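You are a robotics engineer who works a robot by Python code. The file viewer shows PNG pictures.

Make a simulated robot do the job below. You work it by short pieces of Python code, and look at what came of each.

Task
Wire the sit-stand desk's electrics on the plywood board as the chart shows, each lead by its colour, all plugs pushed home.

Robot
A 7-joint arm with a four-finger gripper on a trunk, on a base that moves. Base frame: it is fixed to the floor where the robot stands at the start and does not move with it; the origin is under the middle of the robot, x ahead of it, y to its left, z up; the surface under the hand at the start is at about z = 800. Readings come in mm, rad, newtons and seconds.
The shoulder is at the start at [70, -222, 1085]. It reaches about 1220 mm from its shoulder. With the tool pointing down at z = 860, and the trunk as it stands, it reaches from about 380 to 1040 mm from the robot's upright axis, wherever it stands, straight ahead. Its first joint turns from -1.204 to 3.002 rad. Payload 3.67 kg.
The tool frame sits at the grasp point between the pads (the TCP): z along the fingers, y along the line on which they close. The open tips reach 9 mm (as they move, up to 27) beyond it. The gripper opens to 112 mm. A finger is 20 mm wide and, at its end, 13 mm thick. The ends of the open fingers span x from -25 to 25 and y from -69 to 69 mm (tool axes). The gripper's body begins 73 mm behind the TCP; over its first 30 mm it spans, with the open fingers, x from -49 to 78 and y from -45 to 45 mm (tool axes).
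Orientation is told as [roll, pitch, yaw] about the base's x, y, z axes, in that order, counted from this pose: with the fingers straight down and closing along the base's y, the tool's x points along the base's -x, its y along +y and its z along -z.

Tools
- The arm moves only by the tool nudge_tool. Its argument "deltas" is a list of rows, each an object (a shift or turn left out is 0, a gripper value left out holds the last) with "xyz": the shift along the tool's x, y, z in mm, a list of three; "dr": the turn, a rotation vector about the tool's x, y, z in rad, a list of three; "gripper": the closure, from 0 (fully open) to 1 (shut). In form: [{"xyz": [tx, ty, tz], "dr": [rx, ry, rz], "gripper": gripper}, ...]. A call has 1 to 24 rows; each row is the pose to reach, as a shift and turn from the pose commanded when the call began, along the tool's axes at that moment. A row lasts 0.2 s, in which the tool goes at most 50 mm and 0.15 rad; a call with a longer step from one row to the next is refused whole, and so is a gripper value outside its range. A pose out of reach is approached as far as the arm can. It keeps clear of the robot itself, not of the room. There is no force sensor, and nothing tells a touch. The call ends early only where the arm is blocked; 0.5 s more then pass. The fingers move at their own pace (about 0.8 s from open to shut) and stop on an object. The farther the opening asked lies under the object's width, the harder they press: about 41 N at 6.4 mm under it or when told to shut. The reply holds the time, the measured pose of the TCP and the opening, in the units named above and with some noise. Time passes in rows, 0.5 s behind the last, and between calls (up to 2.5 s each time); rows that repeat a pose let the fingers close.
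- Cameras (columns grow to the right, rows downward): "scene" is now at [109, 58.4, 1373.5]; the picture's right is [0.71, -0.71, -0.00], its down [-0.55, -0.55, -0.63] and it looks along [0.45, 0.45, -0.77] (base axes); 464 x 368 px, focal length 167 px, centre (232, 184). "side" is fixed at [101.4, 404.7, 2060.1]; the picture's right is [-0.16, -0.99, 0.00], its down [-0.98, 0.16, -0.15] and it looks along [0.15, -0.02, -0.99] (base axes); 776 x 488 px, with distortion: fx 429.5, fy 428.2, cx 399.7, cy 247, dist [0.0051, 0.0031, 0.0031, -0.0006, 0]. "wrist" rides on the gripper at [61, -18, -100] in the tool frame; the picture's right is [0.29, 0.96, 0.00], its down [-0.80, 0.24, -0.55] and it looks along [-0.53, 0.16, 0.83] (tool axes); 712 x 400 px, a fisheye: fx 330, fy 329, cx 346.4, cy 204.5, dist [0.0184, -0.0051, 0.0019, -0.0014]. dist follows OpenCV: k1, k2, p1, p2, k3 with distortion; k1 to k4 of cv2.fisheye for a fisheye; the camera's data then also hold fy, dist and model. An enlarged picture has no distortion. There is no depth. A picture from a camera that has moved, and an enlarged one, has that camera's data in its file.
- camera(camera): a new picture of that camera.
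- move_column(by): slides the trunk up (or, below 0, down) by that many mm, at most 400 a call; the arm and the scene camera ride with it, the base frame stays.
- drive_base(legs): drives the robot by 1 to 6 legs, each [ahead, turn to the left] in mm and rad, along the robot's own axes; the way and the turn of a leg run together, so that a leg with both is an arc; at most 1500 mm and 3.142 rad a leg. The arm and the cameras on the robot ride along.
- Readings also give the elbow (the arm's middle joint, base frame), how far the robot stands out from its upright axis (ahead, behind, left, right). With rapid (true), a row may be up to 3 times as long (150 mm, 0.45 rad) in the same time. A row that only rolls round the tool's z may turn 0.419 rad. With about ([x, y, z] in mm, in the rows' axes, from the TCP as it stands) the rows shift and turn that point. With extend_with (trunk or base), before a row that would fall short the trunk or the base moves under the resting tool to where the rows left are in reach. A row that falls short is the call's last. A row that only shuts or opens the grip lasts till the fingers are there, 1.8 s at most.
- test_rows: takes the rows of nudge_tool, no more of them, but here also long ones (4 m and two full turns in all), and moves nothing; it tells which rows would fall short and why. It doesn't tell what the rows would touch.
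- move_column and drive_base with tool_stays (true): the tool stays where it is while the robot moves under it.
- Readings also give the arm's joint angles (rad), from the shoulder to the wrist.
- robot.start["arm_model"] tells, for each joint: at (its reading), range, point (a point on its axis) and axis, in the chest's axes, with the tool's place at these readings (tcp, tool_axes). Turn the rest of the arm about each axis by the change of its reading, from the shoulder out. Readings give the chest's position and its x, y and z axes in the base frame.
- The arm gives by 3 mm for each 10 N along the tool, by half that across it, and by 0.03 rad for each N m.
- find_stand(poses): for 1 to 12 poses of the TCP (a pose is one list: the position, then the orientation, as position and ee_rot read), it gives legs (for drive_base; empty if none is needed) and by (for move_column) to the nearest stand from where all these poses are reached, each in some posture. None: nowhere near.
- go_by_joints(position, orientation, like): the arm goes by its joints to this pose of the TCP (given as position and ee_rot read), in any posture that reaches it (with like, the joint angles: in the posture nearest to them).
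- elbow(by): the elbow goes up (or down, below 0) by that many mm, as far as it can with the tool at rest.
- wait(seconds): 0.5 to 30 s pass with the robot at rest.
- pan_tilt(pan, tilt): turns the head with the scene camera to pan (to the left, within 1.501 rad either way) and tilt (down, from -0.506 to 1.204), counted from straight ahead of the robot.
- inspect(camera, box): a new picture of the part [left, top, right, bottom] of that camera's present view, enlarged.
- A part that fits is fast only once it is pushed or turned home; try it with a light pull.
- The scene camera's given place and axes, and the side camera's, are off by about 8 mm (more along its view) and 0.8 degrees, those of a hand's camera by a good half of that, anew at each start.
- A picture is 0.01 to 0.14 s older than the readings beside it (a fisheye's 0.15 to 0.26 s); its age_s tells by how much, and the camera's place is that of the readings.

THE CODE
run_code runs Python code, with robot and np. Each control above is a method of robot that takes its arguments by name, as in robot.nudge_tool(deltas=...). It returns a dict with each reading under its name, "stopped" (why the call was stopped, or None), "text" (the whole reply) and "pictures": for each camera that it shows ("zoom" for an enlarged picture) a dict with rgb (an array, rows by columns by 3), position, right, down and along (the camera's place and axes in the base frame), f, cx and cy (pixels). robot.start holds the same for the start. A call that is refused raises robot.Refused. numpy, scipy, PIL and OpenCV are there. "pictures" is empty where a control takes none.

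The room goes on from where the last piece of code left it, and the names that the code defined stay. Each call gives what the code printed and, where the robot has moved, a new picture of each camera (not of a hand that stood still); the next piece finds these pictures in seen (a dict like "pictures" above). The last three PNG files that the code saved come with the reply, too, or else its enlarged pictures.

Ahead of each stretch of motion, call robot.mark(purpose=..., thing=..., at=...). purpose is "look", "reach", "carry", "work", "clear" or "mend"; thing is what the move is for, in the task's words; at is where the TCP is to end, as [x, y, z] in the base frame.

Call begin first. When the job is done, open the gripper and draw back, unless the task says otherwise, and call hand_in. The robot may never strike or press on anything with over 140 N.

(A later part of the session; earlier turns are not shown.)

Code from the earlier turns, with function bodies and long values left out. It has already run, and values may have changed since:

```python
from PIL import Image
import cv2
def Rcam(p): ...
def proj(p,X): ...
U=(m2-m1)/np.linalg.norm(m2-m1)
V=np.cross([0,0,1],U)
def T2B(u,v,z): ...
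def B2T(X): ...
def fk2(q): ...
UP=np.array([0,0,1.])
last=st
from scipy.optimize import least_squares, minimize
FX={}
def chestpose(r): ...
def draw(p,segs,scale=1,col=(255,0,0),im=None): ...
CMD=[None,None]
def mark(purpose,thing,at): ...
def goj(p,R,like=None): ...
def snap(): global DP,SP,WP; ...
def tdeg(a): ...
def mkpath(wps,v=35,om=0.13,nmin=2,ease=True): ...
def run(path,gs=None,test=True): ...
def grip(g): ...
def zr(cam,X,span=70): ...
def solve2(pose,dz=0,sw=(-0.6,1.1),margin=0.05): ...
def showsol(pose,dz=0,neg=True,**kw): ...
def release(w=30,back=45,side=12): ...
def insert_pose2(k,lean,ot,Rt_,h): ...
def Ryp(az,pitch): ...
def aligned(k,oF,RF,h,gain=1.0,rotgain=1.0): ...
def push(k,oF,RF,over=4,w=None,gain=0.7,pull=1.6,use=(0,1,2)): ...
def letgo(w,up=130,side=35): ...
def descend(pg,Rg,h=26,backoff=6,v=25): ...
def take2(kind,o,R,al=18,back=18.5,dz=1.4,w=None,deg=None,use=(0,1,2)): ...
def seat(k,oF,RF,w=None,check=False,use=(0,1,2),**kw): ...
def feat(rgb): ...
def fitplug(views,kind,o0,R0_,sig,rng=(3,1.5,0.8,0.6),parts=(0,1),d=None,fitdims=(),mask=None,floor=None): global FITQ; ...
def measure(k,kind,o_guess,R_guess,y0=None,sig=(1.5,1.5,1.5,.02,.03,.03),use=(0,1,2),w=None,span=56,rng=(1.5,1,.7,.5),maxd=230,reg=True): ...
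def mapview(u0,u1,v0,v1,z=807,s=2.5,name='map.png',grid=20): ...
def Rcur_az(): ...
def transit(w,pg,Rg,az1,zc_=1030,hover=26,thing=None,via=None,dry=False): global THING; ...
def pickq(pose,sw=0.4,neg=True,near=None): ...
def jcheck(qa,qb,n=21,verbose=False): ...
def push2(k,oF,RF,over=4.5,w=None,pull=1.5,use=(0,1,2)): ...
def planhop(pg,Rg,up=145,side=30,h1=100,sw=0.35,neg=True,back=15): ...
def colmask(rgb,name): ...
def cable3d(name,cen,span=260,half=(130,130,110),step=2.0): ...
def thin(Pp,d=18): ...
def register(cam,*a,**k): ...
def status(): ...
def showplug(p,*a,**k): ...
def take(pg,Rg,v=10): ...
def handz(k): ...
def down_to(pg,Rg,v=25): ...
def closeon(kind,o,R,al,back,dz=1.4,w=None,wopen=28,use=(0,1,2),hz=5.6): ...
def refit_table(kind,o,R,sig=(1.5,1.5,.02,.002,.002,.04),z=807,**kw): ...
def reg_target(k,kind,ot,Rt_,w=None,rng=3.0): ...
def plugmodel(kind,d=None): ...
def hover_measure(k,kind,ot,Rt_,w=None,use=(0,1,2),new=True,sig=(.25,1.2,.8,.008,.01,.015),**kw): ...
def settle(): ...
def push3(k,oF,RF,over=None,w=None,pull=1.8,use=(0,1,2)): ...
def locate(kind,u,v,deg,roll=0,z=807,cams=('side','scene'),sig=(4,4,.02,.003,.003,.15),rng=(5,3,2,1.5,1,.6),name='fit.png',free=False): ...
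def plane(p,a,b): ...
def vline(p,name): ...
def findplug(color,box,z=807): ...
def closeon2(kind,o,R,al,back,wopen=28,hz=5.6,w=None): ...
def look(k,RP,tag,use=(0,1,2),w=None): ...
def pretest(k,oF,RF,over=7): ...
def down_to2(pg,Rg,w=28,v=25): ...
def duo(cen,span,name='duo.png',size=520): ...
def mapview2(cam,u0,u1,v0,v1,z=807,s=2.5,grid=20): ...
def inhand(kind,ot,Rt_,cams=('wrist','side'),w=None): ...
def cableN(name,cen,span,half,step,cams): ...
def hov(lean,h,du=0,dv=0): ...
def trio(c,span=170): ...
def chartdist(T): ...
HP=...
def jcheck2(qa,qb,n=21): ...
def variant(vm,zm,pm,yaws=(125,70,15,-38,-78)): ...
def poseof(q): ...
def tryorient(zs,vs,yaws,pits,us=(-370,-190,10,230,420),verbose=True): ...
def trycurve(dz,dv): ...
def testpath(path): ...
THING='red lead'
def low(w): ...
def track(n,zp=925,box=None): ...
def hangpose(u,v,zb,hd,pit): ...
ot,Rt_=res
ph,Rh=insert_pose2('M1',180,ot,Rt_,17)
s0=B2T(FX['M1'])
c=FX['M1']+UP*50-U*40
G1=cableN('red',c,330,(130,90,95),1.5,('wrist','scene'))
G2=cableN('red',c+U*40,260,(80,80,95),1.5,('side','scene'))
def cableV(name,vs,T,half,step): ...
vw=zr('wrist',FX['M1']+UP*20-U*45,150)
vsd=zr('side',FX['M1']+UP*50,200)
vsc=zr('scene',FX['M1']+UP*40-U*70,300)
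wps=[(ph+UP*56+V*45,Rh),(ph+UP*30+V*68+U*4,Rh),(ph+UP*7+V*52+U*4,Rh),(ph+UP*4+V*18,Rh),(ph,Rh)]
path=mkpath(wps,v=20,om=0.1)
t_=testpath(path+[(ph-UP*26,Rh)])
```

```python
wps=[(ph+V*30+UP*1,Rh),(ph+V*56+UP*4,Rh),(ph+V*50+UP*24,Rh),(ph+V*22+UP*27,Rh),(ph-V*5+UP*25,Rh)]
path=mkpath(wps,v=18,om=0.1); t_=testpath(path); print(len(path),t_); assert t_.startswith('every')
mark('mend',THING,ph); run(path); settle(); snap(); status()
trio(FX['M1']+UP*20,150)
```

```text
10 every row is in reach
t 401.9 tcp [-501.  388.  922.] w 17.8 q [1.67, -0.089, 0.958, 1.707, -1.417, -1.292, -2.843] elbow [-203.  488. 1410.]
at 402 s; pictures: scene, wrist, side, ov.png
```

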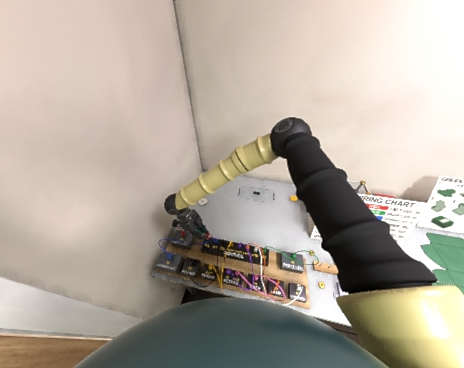

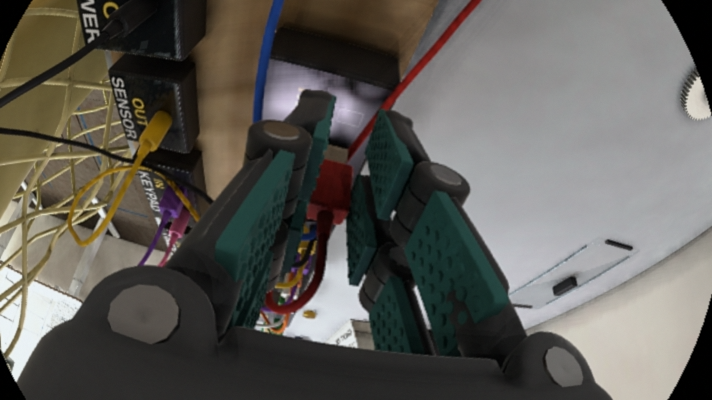

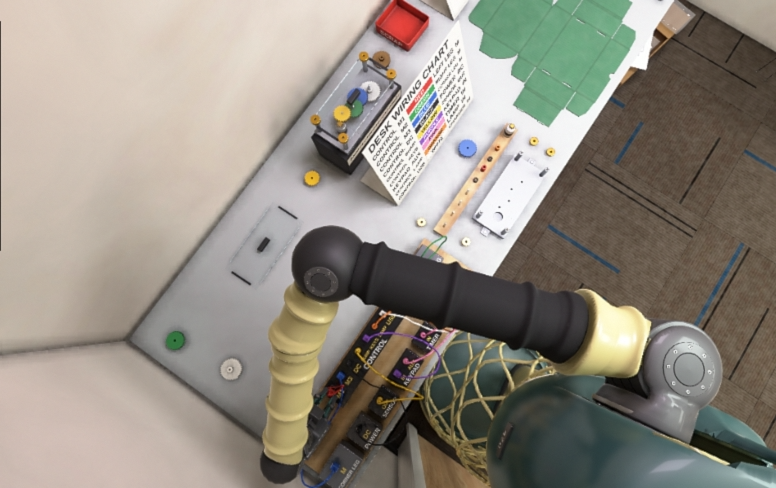

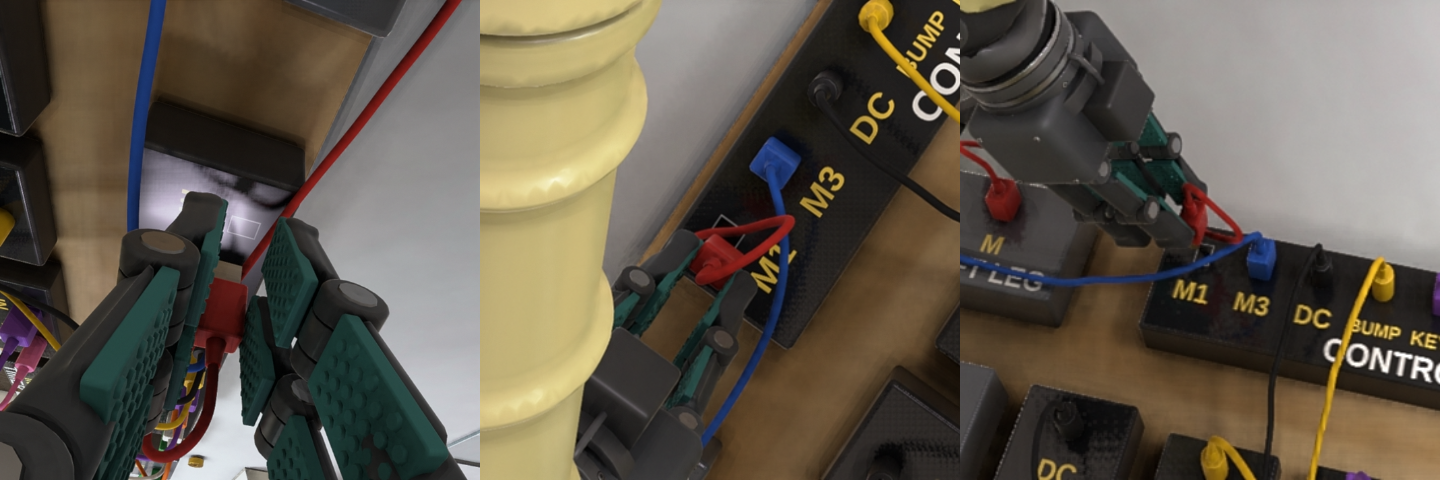

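```python
path=mkpath([(ph-V*4+UP*8,Rh),(ph-V*0.8+U*0.4,Rh)],v=10,om=0.1)
mark('carry',THING,ph); run(path); settle(); snap()
oF,RF=hover_measure('M1','M',ot,Rt_)
vw=zr('wrist',FX['M1']+UP*15-U*10,100); vsd=zr('side',FX['M1']+UP*30,150); vsc=zr('scene',FX['M1']+UP*20-U*10,200)
print('wrist+side\n',thin(cableV('red',[vw,vsd],s0+[0,14,20],(50,16,30),0.8),7)-s0.round())
print('side+scene\n',thin(cableV('red',[vsd,vsc],s0+[20,5,30],(40,30,45),1.0),8)-s0.round())
trio(FX['M1']+UP*12,100)
```

```text
t 403.8 tcp [-502.  391.  898.] w 17.8 q [1.649, -0.098, 0.937, 1.681, -1.429, -1.274, -2.854] elbow [-208.  486. 1397.]
target outline: points 32 offset [ 1.32 -1.04] sockets 0
nominal [-0.83 -0.21 17.32]
face [-0.01 -0.66 16.64] tip [ 0.02 -0.66  5.14] lean deg(u,v) [0.15 0.01] yaw 180.0 in tool [-14.24  -0.45  41.18] true-cmd [-1.2   0.62  0.35]
wrist+side
 [[-11.   0.  26.]
 [ -9.   0.  33.]
 [ -7.   0.  39.]
 [ -6.   2.  46.]
 [ -5.   1.  21.]
 [ -3.   1.  28.]
 [ -2.  -1.  35.]
 [ -1.   0.  17.]
 [ -1.   6.  17.]
 [  0.   0.  24.]
 [ -1.   0.  40.]
 [  1.   5.  24.]
 [  1.   3.  32.]
 [  2.   7.  11.]
 [  3.   2.  14.]
 [  2.   3.  44.]
 [  4.   6.  39.]
 [  4.   2.  21.]
 [  5.  -1.  29.]
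 [  5.  -2.  35.]
 [  4.  -1.  11.]
 [  6.   7.  17.]
 [  6.   5.  28.]
 [  7.  -1.  47.]
 [  7.   4.   9.]
 [  8.   6.  35.]
 [  9.   0.  16.]
 [  8.  -1.  25.]
 [  9.   3.  42.]
 [ 10.   1.  31.]
 [ 11.   4.  21.]
 [ 11.  -1.   6.]
 [ 11.   1.  14.]
 [ 12.  -2.  41.]
 [ 11.  -1.  46.]
 [ 13.   3.  28.]
 [ 12.   6.  37.]
 [ 13.  -2.  13.]
 [ 14.  -1.  21.]
 [ 15.  -1.  27.]
 [ 17.   1.  42.]
 [ 17.  -2.  33.]
 [ 18.  -1.  39.]]
side+scene
 [[ -3.   6.  12.]
 [ -1.   4.  21.]
 [ -1.   7.   1.]
 [ -3.   8. -11.]
 [  0.   1.  29.]
 [ -1.   7.  -6.]
 [  2.  -2.  37.]
 [  2.   2.  44.]
 [  2.   0.  59.]
 [  2.  -1.  69.]
 [  3.   6.  32.]
 [  4.  -1.  51.]
 [  1.   2.   0.]
 [  3.   6.  22.]
 [  5.  -7.  44.]
 [  4.  -3.  72.]
 [  2.   2.   8.]
 [  3.   2.  15.]
 [  2.   9.  11.]
 [  5.  -1.  23.]
 [  6.  -6.  57.]
 [  5.   8.  17.]
 [  8. -10.  50.]
 [  8.  -7.  66.]
 [  7.  -4.  30.]
 [  6.   4.  40.]
 [  5.  -6.  16.]
 [  8.   4.  55.]
 [  6.  -9.  22.]
 [  8.  -3.  41.]
 [  9.   1.  64.]
 [  7.   3.  29.]
 [  9.   4.  48.]
 [  9. -11.  37.]
 [ 11.  -8.  72.]
 [ 10.   0.  71.]
 [ 11. -11.  58.]
 [ 11. -12.  45.]
 [ 10.  -5.  50.]
 [ 13. -11.  66.]
 [ 13.  -2.  62.]
 [ 13. -14.  51.]
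 [ 15.  -4.  70.]
 [ 14.   3.  55.]
 [ 14.   5.  45.]
 [ 14.  -9.  55.]
 [ 16. -14.  71.]
 [ 17.   2.  49.]
 [ 16. -15.  60.]
 [ 18.  -1.  61.]
 [ 17. -16.  65.]
 [ 18.  -6.  74.]
 [ 20.  -1.  49.]
 [ 22.  -3.  55.]
 [ 25.  -7.  60.]
 [ 26. -12.  43.]
 [ 27. -11.  53.]
 [ 28. -11.  66.]
 [ 28. -15.  51.]
 [ 30. -15.  59.]
 [ 32. -19.  64.]
 [ 32. -16.  70.]
 [ 34. -21.  72.]
 [ 34. -18.  74.]]
at 404 s; pictures: scene, wrist, side, fit.png, ov.png
```

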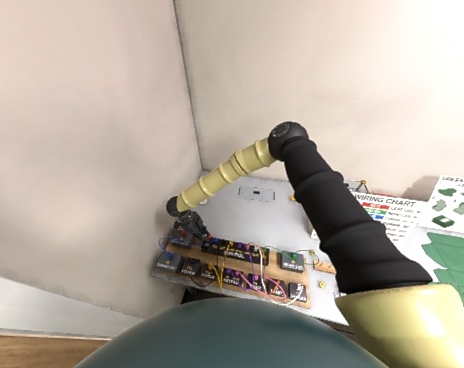

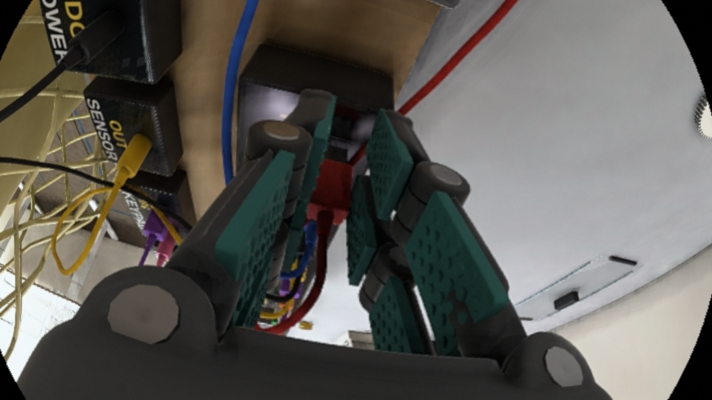

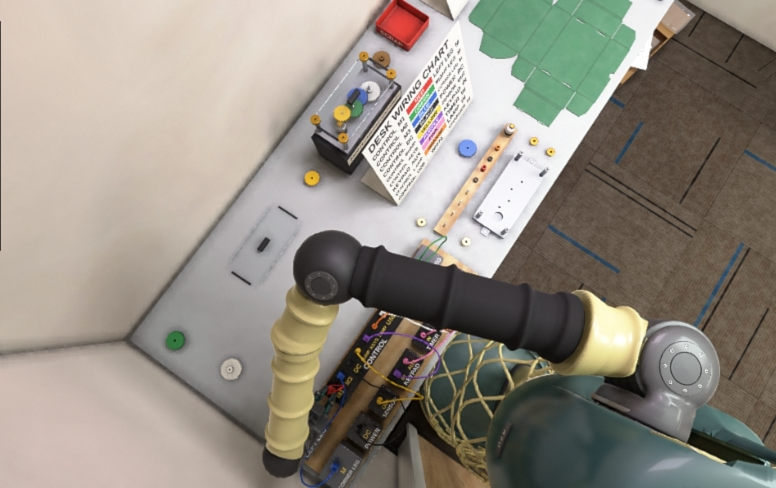

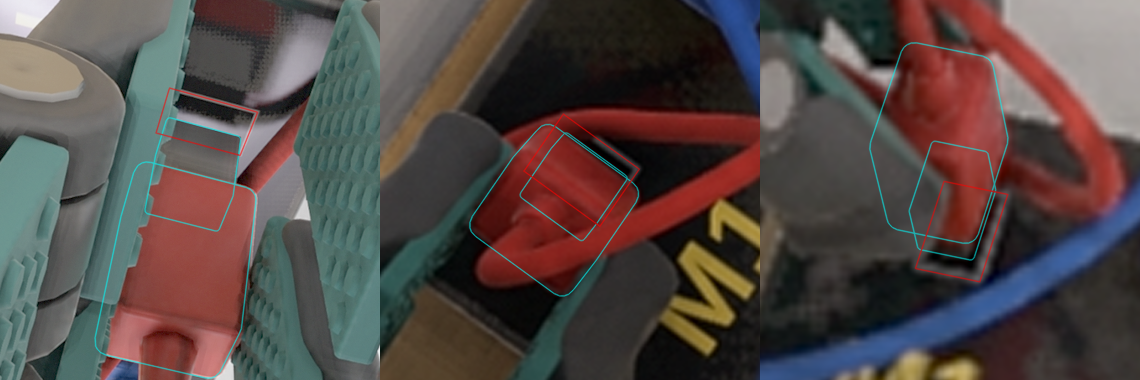

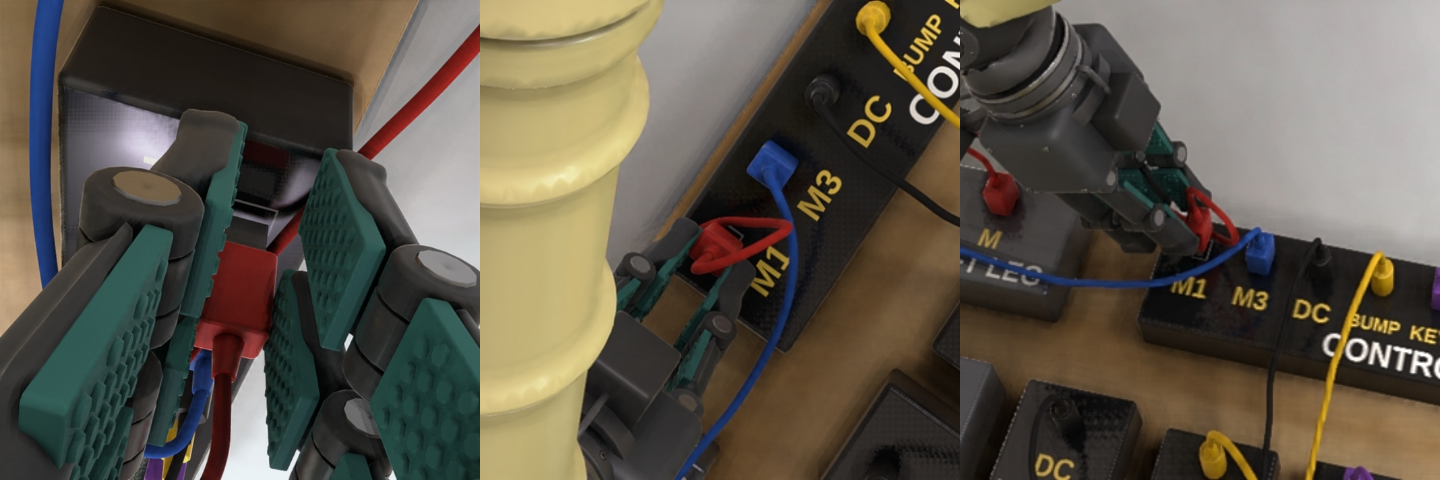

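```python
def cableM(vs,T,half,step):
    g=np.stack(np.meshgrid(*[np.arange(T[i]-half[i],T[i]+half[i],step) for i in range(3)],indexing='ij'),-1).reshape(-1,3)
    X=g[:,:1]*U+g[:,1:2]*V+g[:,2:]*UP; ok=np.ones(len(X),bool)
    for p in vs:
        im=p['rgb'].astype(float); m=((im[...,0]>im[...,1]*1.6+8)&(im[...,0]>im[...,2]*1.5+8)&(im[...,0]>55)).astype(np.uint8)
        M=plugmodel('M')[0]@RF.T+oF; cv2.fillConvexPoly(m,cv2.convexHull(proj(p,M).astype(np.int32)),0); m=cv2.erode(m,np.ones((7,7),np.uint8))>0
        q=np.round(proj(p,X[ok])).astype(int); ins=(q[:,0]>=0)&(q[:,0]<m.shape[1])&(q[:,1]>=0)&(q[:,1]<m.shape[0])
        r=np.zeros(len(q),bool); r[ins]=m[q[ins,1],q[ins,0]]; ok[np.nonzero(ok)[0][~r]]=False
    return g[ok]
vw=zr('wrist',FX['M1']+UP*8+V*8,60); vsd=zr('side',FX['M1']+UP*15,80); vsc=zr('scene',FX['M1']+UP*15,90)
for nm,vs in(('w+side',[vw,vsd]),('w+scene',[vw,vsc]),('side+scene',[vsd,vsc])):
    G=cableM(vs,s0+[0,8,14],(30,22,20),0.6); print(nm,len(G)); 
    if len(G): print((thin(G-s0,4)))
fp=[np.array([FX['M1']+U*a+V*b for a,b in((-7,-9),(7,-9),(7,9),(-7,9),(-7,-9))]),np.array([FX['M1']+U*a+V*20 for a in(-27,40)])]
Image.fromarray(np.hstack([cv2.resize(draw(p,fp),(int(560*p['rgb'].shape[1]/p['rgb'].shape[0]),560)) for p in(vw,vsd)])).save('ov.png')
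```

```text
w+side 0
w+scene 0
side+scene 0
at 404 s; pictures: ov.png
```

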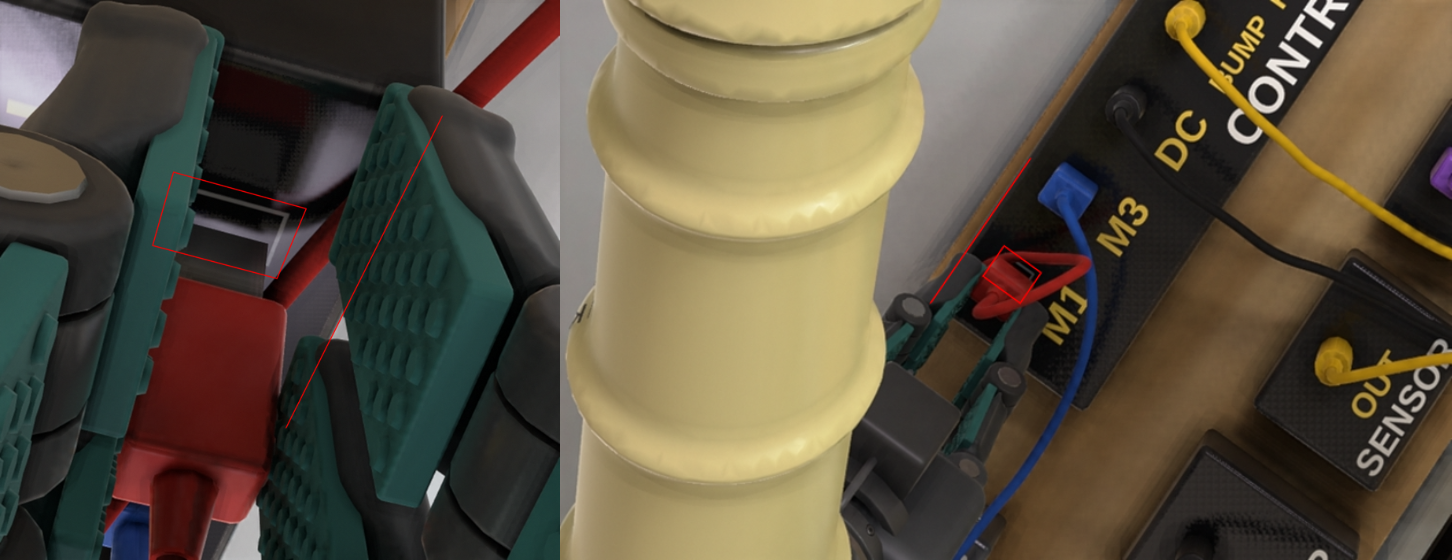

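```python
ims=[]
VS=[zr('wrist',FX['M1']+UP*8+V*12,70),zr('side',FX['M1']+UP*15,80),zr('scene',FX['M1']+UP*15,90)]
for p in VS:
    q=proj(p,FX['M1'][None]+UP*15)[0]; sc=p['f']/((FX['M1']-p['position'])@Rcam(p)[:,2]); print(p['rgb'].shape,q,sc)
def crop(p,hw):
    q=proj(p,FX['M1'][None]+UP*15)[0]; k=460/(2*hw); A=np.array([[k,0,230-k*q[0]],[0,k,230-k*q[1]]]); 
    im=cv2.warpAffine(np.clip((p['rgb']/255.)**0.75*255,0,255).astype(np.uint8),A,(460,460),flags=cv2.INTER_CUBIC); return im,A
CR=[crop(p,hw) for p,hw in zip(VS,(356,90,48))]
Image.fromarray(np.hstack([c_[0] for c_ in CR])).save('ov.png')
```

```text
(712, 712, 3) [250.01 382.18] 8.019700800376484
(487, 776, 3) [387.85 244.19] 2.2106208038842103
(368, 464, 3) [231.86 184.28] 1.1763444523982005
at 404 s; pictures: ov.png
```

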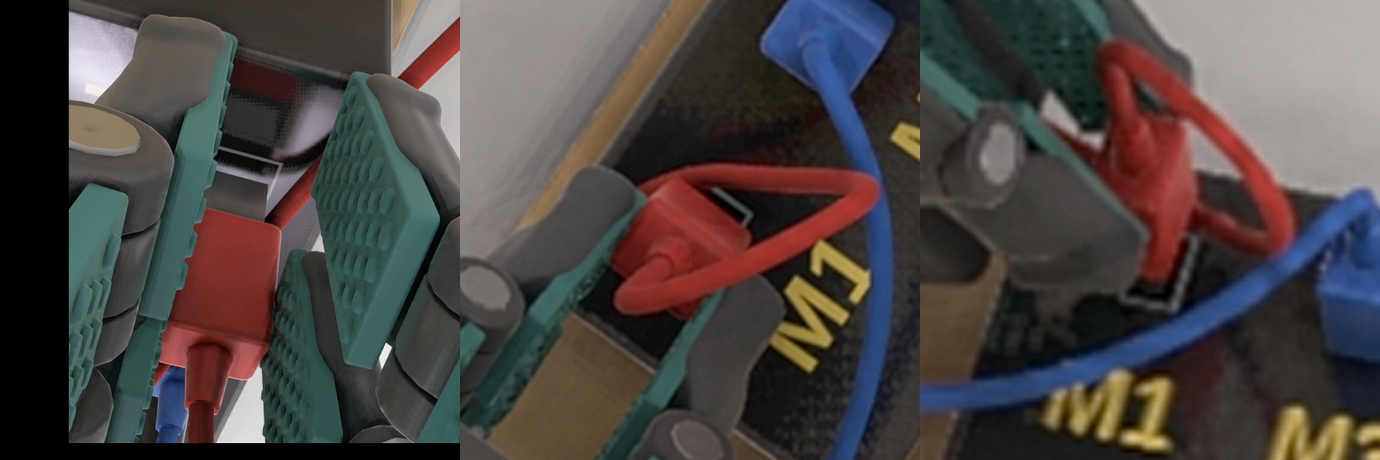

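```python
from scipy.interpolate import CubicSpline
picks=[np.array([(458,28),(430,57),(405,83),(315,172),(297,196),(280,219)],float),np.array([(180,190),(200,181),(240,174),(290,177),(340,180),(390,183),(410,190)],float),np.array([(140,128),(170,155),(280,213),(305,230),(330,243),(352,240),(362,220)],float)]
X0=np.array([(-50,32,-12),(-25,23,-4),(-5,14,4),(12,5,16),(26,-9,38),(33,-18,66)],float)
def curve(x): return CubicSpline(np.arange(6),x.reshape(6,3),bc_type='natural')(np.linspace(0,5,400))
def resid(x):
    C_=curve(x); Xb=FX['M1']+C_[:,:1]*U+C_[:,1:2]*V+C_[:,2:]*UP; r=[]
    for p,(im,A),pk in zip(VS,CR,picks):
        q=proj(p,Xb)@A[:,:2].T+A[:,2]; r+=[np.linalg.norm(q-k,axis=1).min()/2.5 for k in pk]
    return np.r_[r,(x-X0.ravel())/12,np.diff(x.reshape(6,3),3,axis=0).ravel()/8]
x=least_squares(resid,X0.ravel(),diff_step=1e-2,x_scale=1).x; C_=curve(x); print(np.round(resid(x)[:20],1))
for u_ in(-27,-20,-14,-7,0,7,14,21): print(u_,C_[np.abs(C_[:,0]-u_).argmin()].round(1))
```

```text
[0.4 0.2 0.7 0.1 0.2 0.1 0.3 0.6 0.6 0.9 0.8 1.  0.6 0.8 1.1 0.3 0.3 0.6 1.5 1.2]
-27 [-27.1  25.9 -10.3]
-20 [-20.   22.1  -8.2]
-14 [-13.9  18.5  -5.6]
-7 [-7.1 14.5 -1.2]
0 [ 0.1 10.4  5.7]
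7 [ 7.   5.5 14.2]
14 [14.  -1.  24.2]
21 [21.  -8.3 36.5]
at 404 s; pictures: none, as the robot has not moved
```

```python
pc_=CMD[0].copy()
wps=[(pc_+V*26+U*2,Rh),(pc_+V*52+U*10-UP*1,Rh),(pc_+V*26+U*14-UP*1,Rh),(pc_+V*4+U*8-UP*0.5,Rh),(pc_+V*0.6,Rh)]
path=mkpath(wps,v=17,om=0.1); t_=testpath(path); print(len(path),t_); assert t_.startswith('every')
mark('mend',THING,pc_); run(path); settle(); snap()
oF,RF=hover_measure('M1','M',ot,Rt_)
def views3():
    global VS,CR
    VS=[zr('wrist',FX['M1']+UP*8+V*12,70),zr('side',FX['M1']+UP*15,80),zr('scene',FX['M1']+UP*15,90)]
    CR=[crop(p,hw) for p,hw in zip(VS,(356,110,60))]
    Image.fromarray(np.hstack([c_[0] for c_ in CR])).save('ov.png')
views3()
```

```text
9 every row is in reach
t 406.6 tcp [-501.  393.  898.] w 17.8 q [1.625, -0.093, 0.941, 1.669, -1.452, -1.281, -2.854] elbow [-207.  488. 1390.]
target outline: points 19 offset [1.44 2.38] sockets 0
nominal [-0.45 -2.29 16.44]
face [ 0.22 -2.42 15.95] tip [ 0.2  -2.92  4.46] lean deg(u,v) [-0.08 -2.49] yaw 179.9 in tool [-14.17  -0.12  40.96] true-cmd [-0.82 -1.99 -0.53]
at 407 s; pictures: scene, wrist, side, fit.png, ov.png
```

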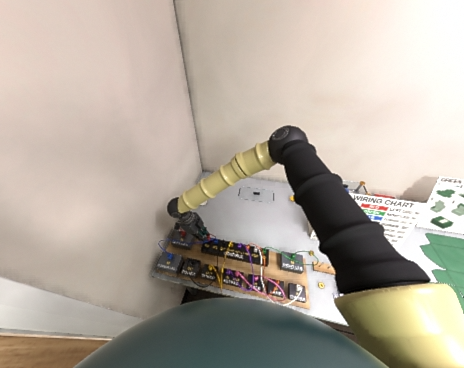

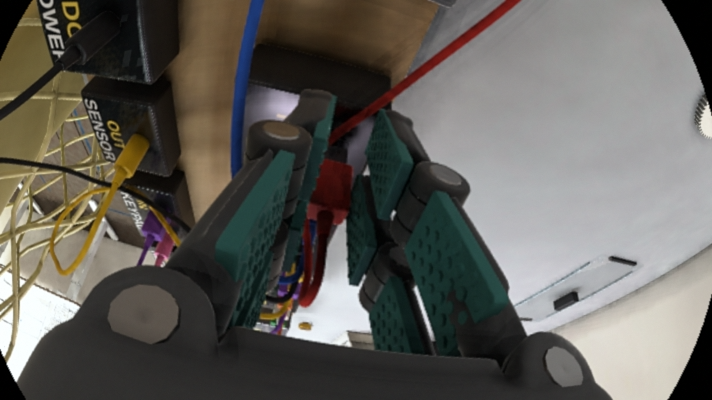

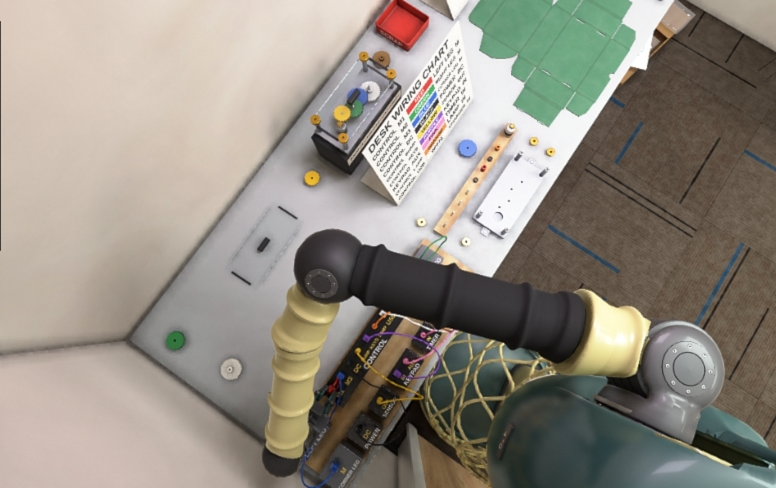

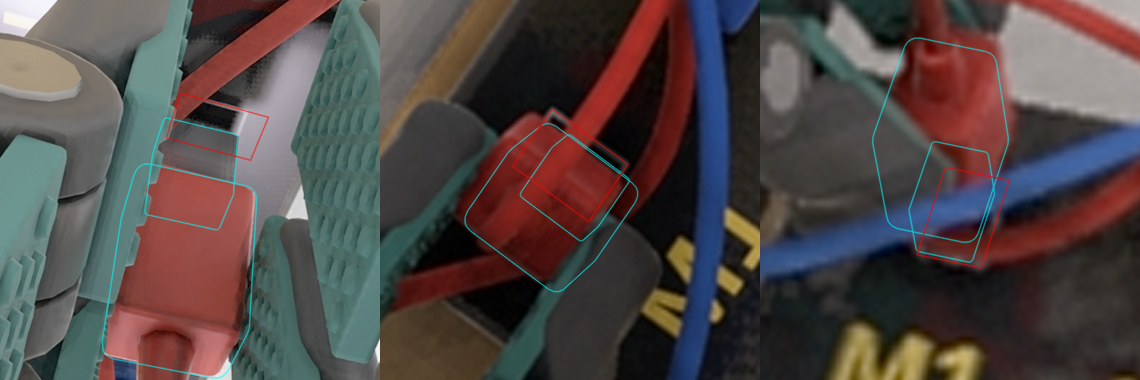

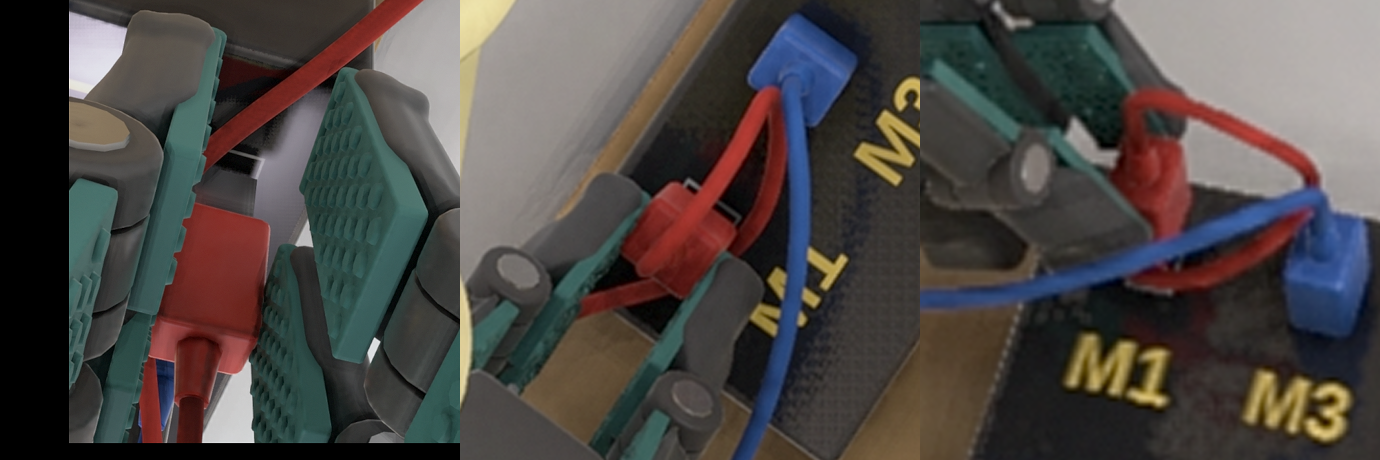

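```python
def jcheck3(qa,qb,n=11):
    c,Rc=chestpose(last); top=FX['LL']+UP*38
    for t in np.linspace(0,1,n):
        p,R,e,w_=fk2(qa+(qb-qa)*t); p=c+Rc@p; R=Rc@R; T=np.array([B2T(x) for x in np.r_[HP@R.T+p,[p+R@(ot+Rt_[:,0]*12)]]])
        rear=p+R@(ot-Rt_[:,0]*38)
        print(round(t,1),B2T(p).round(),'zmin',round(T[:,2].min()),'umin',round(T[:,0].min()),'dist',round(np.linalg.norm(rear-top)),'plug dir',B2T(R@Rt_[:,0]).round(2),'top side',round(tdeg(R@Rt_[:,2])),'wrist',B2T(c+Rc@w_).round())
qn=np.array(last['joint angles'])
for P1,h1,pi1,P2,h2,pi2 in(((-400,520,1050),100,95,(-430,520,1030),215,108),((-380,540,1040),60,90,(-400,530,1030),230,105)):
    A_=(T2B(*P1),Ryp(h1,pi1)); B_=(T2B(*P2),Ryp(h2,pi2))
    qa=pickq(A_,0.75,True); qb=pickq(B_,0.6,False); print(qa,qb); jcheck3(qa,qb)
```

```text
[ 2.06  0.15  0.72  1.84 -1.03 -0.8  -1.94] [ 2.1  -0.1   0.66  1.81  1.9   0.89 -0.48]
0.0 [-400.  520. 1050.] zmin 1000 umin -453 dist 281 plug dir [-0.05  0.27 -0.96] top side 100 wrist [-403.  539. 1271.]
0.1 [-453.  488. 1055.] zmin 1008 umin -491 dist 232 plug dir [-0.11  0.15 -0.98] top side 77 wrist [-412.  534. 1268.]
0.2 [-504.  475. 1067.] zmin 1025 umin -550 dist 209 plug dir [-0.18  0.05 -0.98] top side 55 wrist [-421.  528. 1266.]
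0.3 [-547.  481. 1080.] zmin 1040 umin -594 dist 213 plug dir [-0.25 -0.01 -0.97] top side 31 wrist [-430.  523. 1263.]
0.4 [-577.  503. 1087.] zmin 1050 umin -616 dist 233 plug dir [-0.3  -0.04 -0.95] top side 5 wrist [-438.  517. 1260.]
0.5 [-588.  532. 1087.] zmin 1047 umin -632 dist 255 plug dir [-0.34 -0.04 -0.94] top side -22 wrist [-447.  511. 1257.]
0.6 [-580.  560. 1079.] zmin 1036 umin -627 dist 272 plug dir [-0.36 -0.01 -0.93] top side -49 wrist [-455.  505. 1254.]
0.7 [-554.  578. 1065.] zmin 1022 umin -596 dist 281 plug dir [-0.33  0.02 -0.94] top side -74 wrist [-463.  499. 1251.]
0.8 [-516.  579. 1048.] zmin 1005 umin -556 dist 284 plug dir [-0.27  0.04 -0.96] top side -98 wrist [-471.  493. 1248.]
0.9 [-472.  560. 1035.] zmin 989 umin -533 dist 283 plug dir [-0.17  0.03 -0.99] top side -122 wrist [-479.  487. 1244.]
1.0 [-430.  520. 1030.] zmin 984 umin -520 dist 284 plug dir [-0.04 -0.03 -1.  ] top side -145 wrist [-486.  481. 1241.]
[ 2.06  0.19  0.69  1.87 -1.18 -0.75 -1.16] [ 2.12 -0.03  0.63  1.89  1.79  0.78 -0.69]
0.0 [-380.  540. 1040.] zmin 989 umin -436 dist 285 plug dir [ 0.18  0.31 -0.93] top side 60 wrist [-380.  540. 1262.]
0.1 [-424.  503. 1044.] zmin 996 umin -467 dist 241 plug dir [ 0.09  0.11 -0.99] top side 45 wrist [-387.  535. 1260.]
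0.2 [-469.  485. 1056.] zmin 1012 umin -513 dist 218 plug dir [-0.03 -0.03 -1.  ] top side 28 wrist [-393.  529. 1259.]
0.3 [-509.  485. 1069.] zmin 1030 umin -549 dist 217 plug dir [-0.16 -0.12 -0.98] top side 9 wrist [-399.  524. 1257.]
0.4 [-537.  501. 1078.] zmin 1037 umin -577 dist 231 plug dir [-0.27 -0.15 -0.95] top side -11 wrist [-405.  519. 1255.]
0.5 [-549.  527. 1081.] zmin 1038 umin -595 dist 251 plug dir [-0.35 -0.13 -0.93] top side -32 wrist [-411.  513. 1254.]
0.6 [-543.  553. 1076.] zmin 1032 umin -591 dist 269 plug dir [-0.39 -0.08 -0.92] top side -53 wrist [-416.  508. 1252.]
0.7 [-521.  572. 1065.] zmin 1021 umin -563 dist 284 plug dir [-0.37 -0.03 -0.93] top side -73 wrist [-422.  502. 1250.]
0.8 [-485.  577. 1050.] zmin 1007 umin -525 dist 294 plug dir [-0.3   0.   -0.96] top side -92 wrist [-427.  497. 1248.]
0.9 [-443.  563. 1037.] zmin 991 umin -494 dist 302 plug dir [-0.19 -0.01 -0.98] top side -111 wrist [-432.  491. 1246.]
1.0 [-400.  530. 1030.] zmin 983 umin -480 dist 309 plug dir [-0.07 -0.08 -0.99] top side -130 wrist [-437.  486. 1244.]
at 407 s; pictures: none, as the robot has not moved
```

```python
A_=(T2B(-405,515,1040),Ryp(125,102)); B_=(T2B(-425,520,1025),Ryp(205,109))
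qa=pickq(A_,0.8,True); qb=pickq(B_,0.62,False); print(qa,qb); jcheck3(qa,qb)
p0=CMD[0]
path=mkpath([(p0+UP*38+V*20,Rh),(T2B(-470,470,1000),Ryp(160,108)),A_],v=34,om=0.14); t_=testpath(path); print(len(path),t_); assert t_.startswith('every')
mark('mend',THING,B_[0]); run(path); status()
jcheck3(np.array(last['joint angles']),qb,6)
goj(B_[0],B_[1],qb); settle(); snap(); status()
duo(T2B(-520,450,900),380)
```

```text
[ 1.93  0.2   0.86  1.76 -1.08 -1.05 -2.36] [ 2.   -0.01  0.76  1.78  1.82  1.06 -0.31]
0.0 [-405.  515. 1040.] zmin 992 umin -479 dist 282 plug dir [-0.09  0.13 -0.99] top side 125 wrist [-431.  553. 1257.]
0.1 [-466.  474. 1047.] zmin 1002 umin -508 dist 222 plug dir [-0.2   0.03 -0.98] top side 100 wrist [-438.  546. 1255.]
0.2 [-526.  455. 1065.] zmin 1023 umin -567 dist 198 plug dir [-0.29 -0.04 -0.96] top side 75 wrist [-445.  540. 1253.]
0.3 [-578.  461. 1084.] zmin 1042 umin -625 dist 209 plug dir [-0.37 -0.08 -0.93] top side 48 wrist [-451.  534. 1251.]
0.4 [-614.  488. 1096.] zmin 1059 umin -657 dist 237 plug dir [-0.42 -0.09 -0.9 ] top side 17 wrist [-458.  527. 1249.]
0.5 [-627.  525. 1097.] zmin 1055 umin -671 dist 262 plug dir [-0.46 -0.08 -0.89] top side -16 wrist [-464.  521. 1247.]
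0.6 [-617.  561. 1085.] zmin 1040 umin -664 dist 278 plug dir [-0.46 -0.04 -0.88] top side -47 wrist [-470.  515. 1244.]
0.7 [-584.  584. 1065.] zmin 1020 umin -626 dist 282 plug dir [-0.43 -0.   -0.9 ] top side -75 wrist [-475.  508. 1242.]
0.8 [-536.  587. 1043.] zmin 1000 umin -578 dist 280 plug dir [-0.35  0.04 -0.94] top side -102 wrist [-480.  502. 1239.]
0.9 [-479.  565. 1027.] zmin 980 umin -540 dist 278 plug dir [-0.21  0.04 -0.98] top side -129 wrist [-485.  496. 1237.]
1.0 [-425.  520. 1025.] zmin 979 umin -520 dist 285 plug dir [-0.03 -0.01 -1.  ] top side -155 wrist [-490.  490. 1234.]
11 every row is in reach
t 409.3 tcp [-407.  515. 1039.] w 17.8 q [1.812, 0.283, 1.018, 1.763, -1.229, -1.192, -2.29] elbow [ -13.  504. 1486.]
0.0 [-405.  515. 1040.] zmin 992 umin -479 dist 282 plug dir [-0.09  0.13 -0.99] top side 125 wrist [-432.  553. 1257.]
0.2 [-527.  435. 1073.] zmin 1030 umin -567 dist 204 plug dir [-0.31 -0.13 -0.94] top side 78 wrist [-448.  538. 1253.]
0.4 [-623.  459. 1111.] zmin 1073 umin -668 dist 244 plug dir [-0.47 -0.21 -0.86] top side 19 wrist [-462.  524. 1248.]
0.6 [-636.  539. 1095.] zmin 1049 umin -683 dist 274 plug dir [-0.53 -0.13 -0.84] top side -46 wrist [-474.  511. 1243.]
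0.8 [-552.  579. 1043.] zmin 1000 umin -595 dist 269 plug dir [-0.4   0.01 -0.91] top side -101 wrist [-483.  500. 1238.]
1.0 [-425.  521. 1024.] zmin 978 umin -519 dist 285 plug dir [-0.03 -0.01 -1.  ] top side -155 wrist [-490.  490. 1233.]
Traceback (most recent call last):
  File "code179", line 7, in <module>
    goj(B_[0],B_[1],qb); settle(); snap(); status()
    ~~~^^^^^^^^^^^^^^^^
  File "code22", line 6, in goj
    r=rd(robot.go_by_joints(**kw)); CMD[0],CMD[1]=np.array(p),np.array(R); return r
         ~~~~~~~~~~~~~~~~~~^^^^^^
Refused: it found no way there; nothing moved
at 409 s; pictures: scene, wrist, side
```

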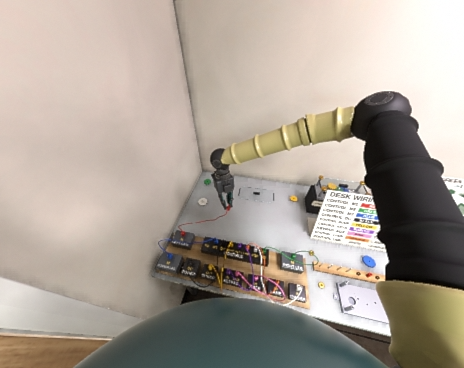

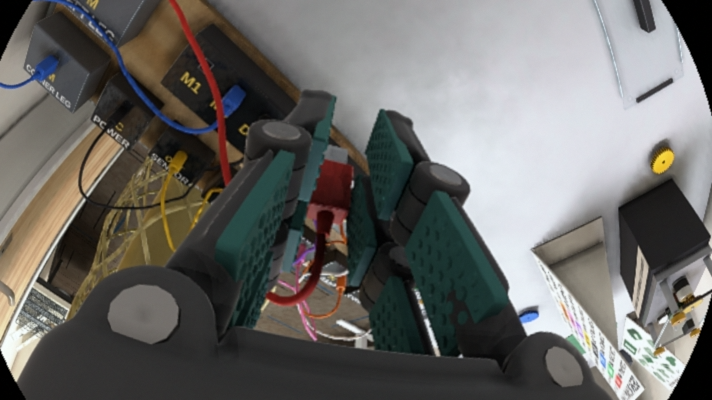

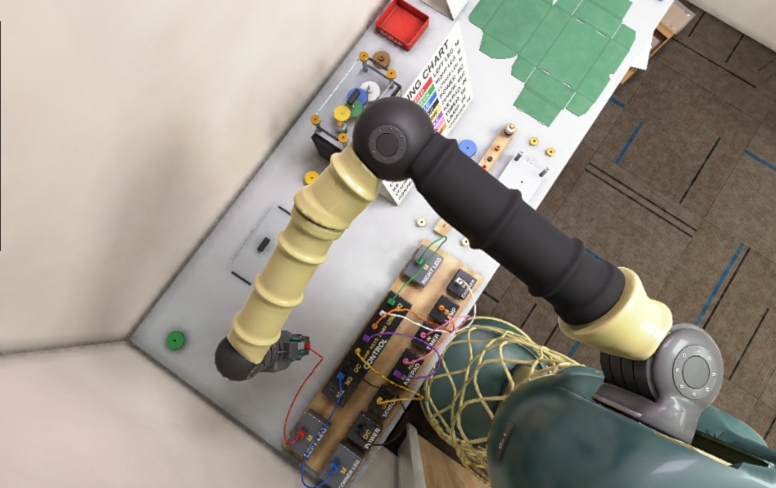

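```python
A_=(T2B(-420,530,1045),Ryp(40,86))
path=mkpath([A_],v=34,om=0.145); t_=testpath(path); print(len(path),t_); assert t_.startswith('every')
B_=(T2B(-415,530,1025),Ryp(215,107)); qb=pickq(B_,0.55,False)
for sw in(0.7,1.0):
    qa=pickq(A_,sw,True); print(qa,qb); jcheck3(qa,qb,6)
```

```text
13 every row is in reach
[ 2.05  0.1   0.74  1.84 -1.22 -0.82 -0.71] [ 2.1  -0.07  0.64  1.82  1.89  0.86 -0.5 ]
0.0 [-420.  530. 1045.] zmin 993 umin -483 dist 252 plug dir [ 0.32  0.27 -0.91] top side 40 wrist [-432.  520. 1266.]
0.2 [-509.  466. 1055.] zmin 1011 umin -546 dist 193 plug dir [ 0.04 -0.16 -0.99] top side 11 wrist [-440.  514. 1260.]
0.4 [-581.  488. 1078.] zmin 1034 umin -625 dist 221 plug dir [-0.3  -0.27 -0.91] top side -27 wrist [-448.  509. 1254.]
0.6 [-583.  553. 1075.] zmin 1029 umin -627 dist 264 plug dir [-0.48 -0.11 -0.87] top side -68 wrist [-455.  503. 1248.]
0.8 [-511.  584. 1045.] zmin 1001 umin -554 dist 287 plug dir [-0.36  0.05 -0.93] top side -108 wrist [-462.  498. 1243.]
1.0 [-415.  530. 1025.] zmin 979 umin -503 dist 297 plug dir [-0.06 -0.04 -1.  ] top side -145 wrist [-468.  493. 1237.]
[ 1.85  0.28  1.01  1.84 -1.46 -1.1  -0.63] [ 2.1  -0.07  0.64  1.82  1.89  0.86 -0.5 ]
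0.0 [-420.  530. 1045.] zmin 993 umin -483 dist 252 plug dir [ 0.32  0.27 -0.91] top side 40 wrist [-432.  520. 1266.]
0.2 [-510.  428. 1062.] zmin 1020 umin -550 dist 190 plug dir [ 0.05 -0.27 -0.96] top side 18 wrist [-446.  509. 1258.]
0.4 [-597.  430. 1095.] zmin 1048 umin -639 dist 215 plug dir [-0.33 -0.47 -0.82] top side -20 wrist [-456.  501. 1251.]
0.6 [-617.  507. 1086.] zmin 1040 umin -662 dist 241 plug dir [-0.57 -0.28 -0.77] top side -62 wrist [-463.  495. 1244.]
0.8 [-540.  565. 1043.] zmin 999 umin -584 dist 260 plug dir [-0.45 -0.02 -0.89] top side -105 wrist [-467.  493. 1239.]
1.0 [-415.  530. 1025.] zmin 979 umin -503 dist 297 plug dir [-0.06 -0.04 -1.  ] top side -145 wrist [-468.  493. 1237.]
at 409 s; pictures: scene, wrist, side
```

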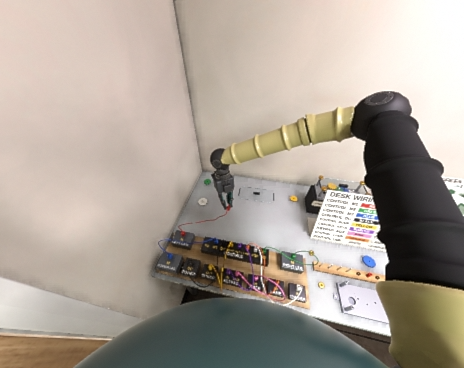

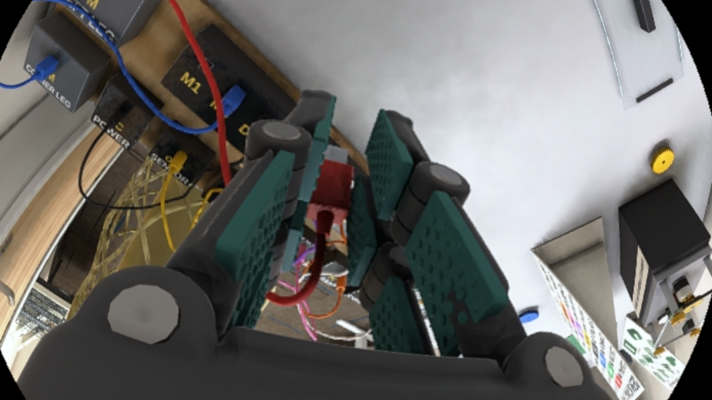

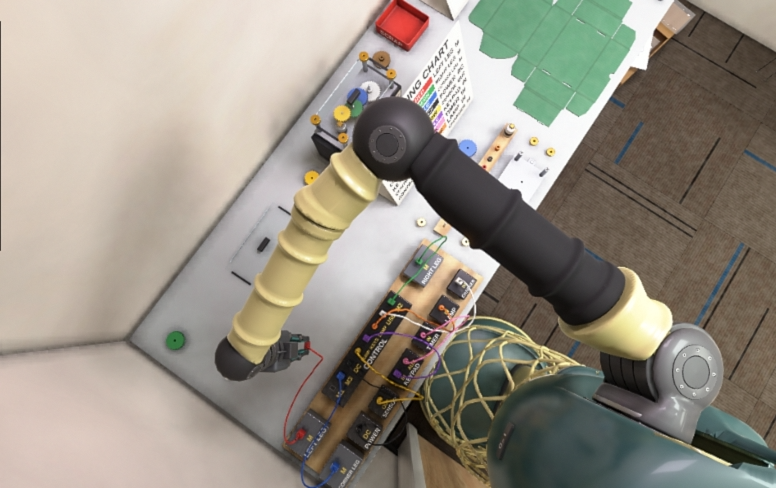

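```python
qa=np.array(last['joint angles']); c,Rc=chestpose(last)
qq=pickq((T2B(-375,530,1030),Ryp(40,90)),0.72,True); qm=np.r_[qq[:4],0.25,-0.2,-1.35]
B_=(T2B(-425,520,1022),Ryp(205,109)); qb=pickq(B_,0.62,False)
print(qa,qm,qb); jcheck3(qa,qm,6); jcheck3(qm,qb,6)
pm,Rm=poseof(qm)
mark('mend',THING,B_[0]); goj(pm,Rm,qm); status()
jcheck3(np.array(last['joint angles']),qb,6)
goj(B_[0],B_[1],qb); settle(); snap(); status()
duo(T2B(-520,450,900),380)
```

```text
[ 1.81  0.28  1.02  1.76 -1.23 -1.19 -2.29] [ 2.05  0.19  0.69  1.89  0.25 -0.2  -1.35] [ 2.   -0.01  0.76  1.78  1.82  1.06 -0.31]
0.0 [-405.  515. 1040.] zmin 992 umin -479 dist 282 plug dir [-0.09  0.13 -0.99] top side 125 wrist [-432.  553. 1257.]
0.2 [-437.  466. 1048.] zmin 1003 umin -486 dist 243 plug dir [-0.15 -0.01 -0.99] top side 104 wrist [-425.  545. 1254.]
0.4 [-471.  438. 1063.] zmin 1022 umin -508 dist 223 plug dir [-0.2  -0.11 -0.97] top side 80 wrist [-416.  539. 1252.]
0.6 [-501.  436. 1078.] zmin 1038 umin -547 dist 218 plug dir [-0.25 -0.18 -0.95] top side 54 wrist [-404.  535. 1251.]
0.8 [-520.  458. 1087.] zmin 1048 umin -566 dist 224 plug dir [-0.3  -0.21 -0.93] top side 25 wrist [-391.  532. 1250.]
1.0 [-520.  497. 1087.] zmin 1045 umin -561 dist 242 plug dir [-0.34 -0.2  -0.92] top side -6 wrist [-375.  530. 1251.]
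0.0 [-520.  497. 1087.] zmin 1045 umin -561 dist 242 plug dir [-0.34 -0.2  -0.92] top side -6 wrist [-375.  530. 1251.]
0.2 [-544.  544. 1083.] zmin 1038 umin -591 dist 265 plug dir [-0.42 -0.14 -0.9 ] top side -39 wrist [-398.  524. 1248.]
0.4 [-538.  580. 1066.] zmin 1021 umin -581 dist 286 plug dir [-0.43 -0.06 -0.9 ] top side -70 wrist [-421.  517. 1244.]
0.6 [-508.  591. 1044.] zmin 1001 umin -550 dist 293 plug dir [-0.37  0.02 -0.93] top side -99 wrist [-444.  509. 1240.]
0.8 [-466.  570. 1026.] zmin 979 umin -524 dist 289 plug dir [-0.23  0.04 -0.97] top side -128 wrist [-467.  500. 1236.]
1.0 [-425.  520. 1022.] zmin 976 umin -520 dist 283 plug dir [-0.03 -0.01 -1.  ] top side -155 wrist [-490.  489. 1231.]
t 412.6 tcp [-520.  499. 1088.] w 17.8 q [2.053, 0.19, 0.688, 1.89, 0.244, -0.202, -1.346] elbow [ -46.  471. 1597.]
0.0 [-521.  497. 1088.] zmin 1046 umin -562 dist 243 plug dir [-0.34 -0.2  -0.92] top side -6 wrist [-375.  530. 1252.]
0.2 [-545.  544. 1083.] zmin 1038 umin -592 dist 266 plug dir [-0.42 -0.14 -0.9 ] top side -39 wrist [-398.  524. 1248.]
0.4 [-539.  579. 1067.] zmin 1022 umin -582 dist 286 plug dir [-0.43 -0.06 -0.9 ] top side -70 wrist [-422.  517. 1245.]
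0.6 [-509.  590. 1045.] zmin 1002 umin -551 dist 292 plug dir [-0.37  0.02 -0.93] top side -99 wrist [-445.  508. 1241.]
0.8 [-467.  569. 1027.] zmin 980 umin -525 dist 287 plug dir [-0.23  0.04 -0.97] top side -128 wrist [-468.  499. 1237.]
1.0 [-426.  518. 1023.] zmin 977 umin -521 dist 282 plug dir [-0.03 -0.01 -1.  ] top side -155 wrist [-491.  488. 1232.]
t 417.2 tcp [-425.  522. 1022.] w 18.5 q [1.991, -0.005, 0.766, 1.78, 1.82, 1.065, -0.314] elbow [-148.  468. 1573.]
at 417 s; pictures: scene, wrist, side, duo.png
```

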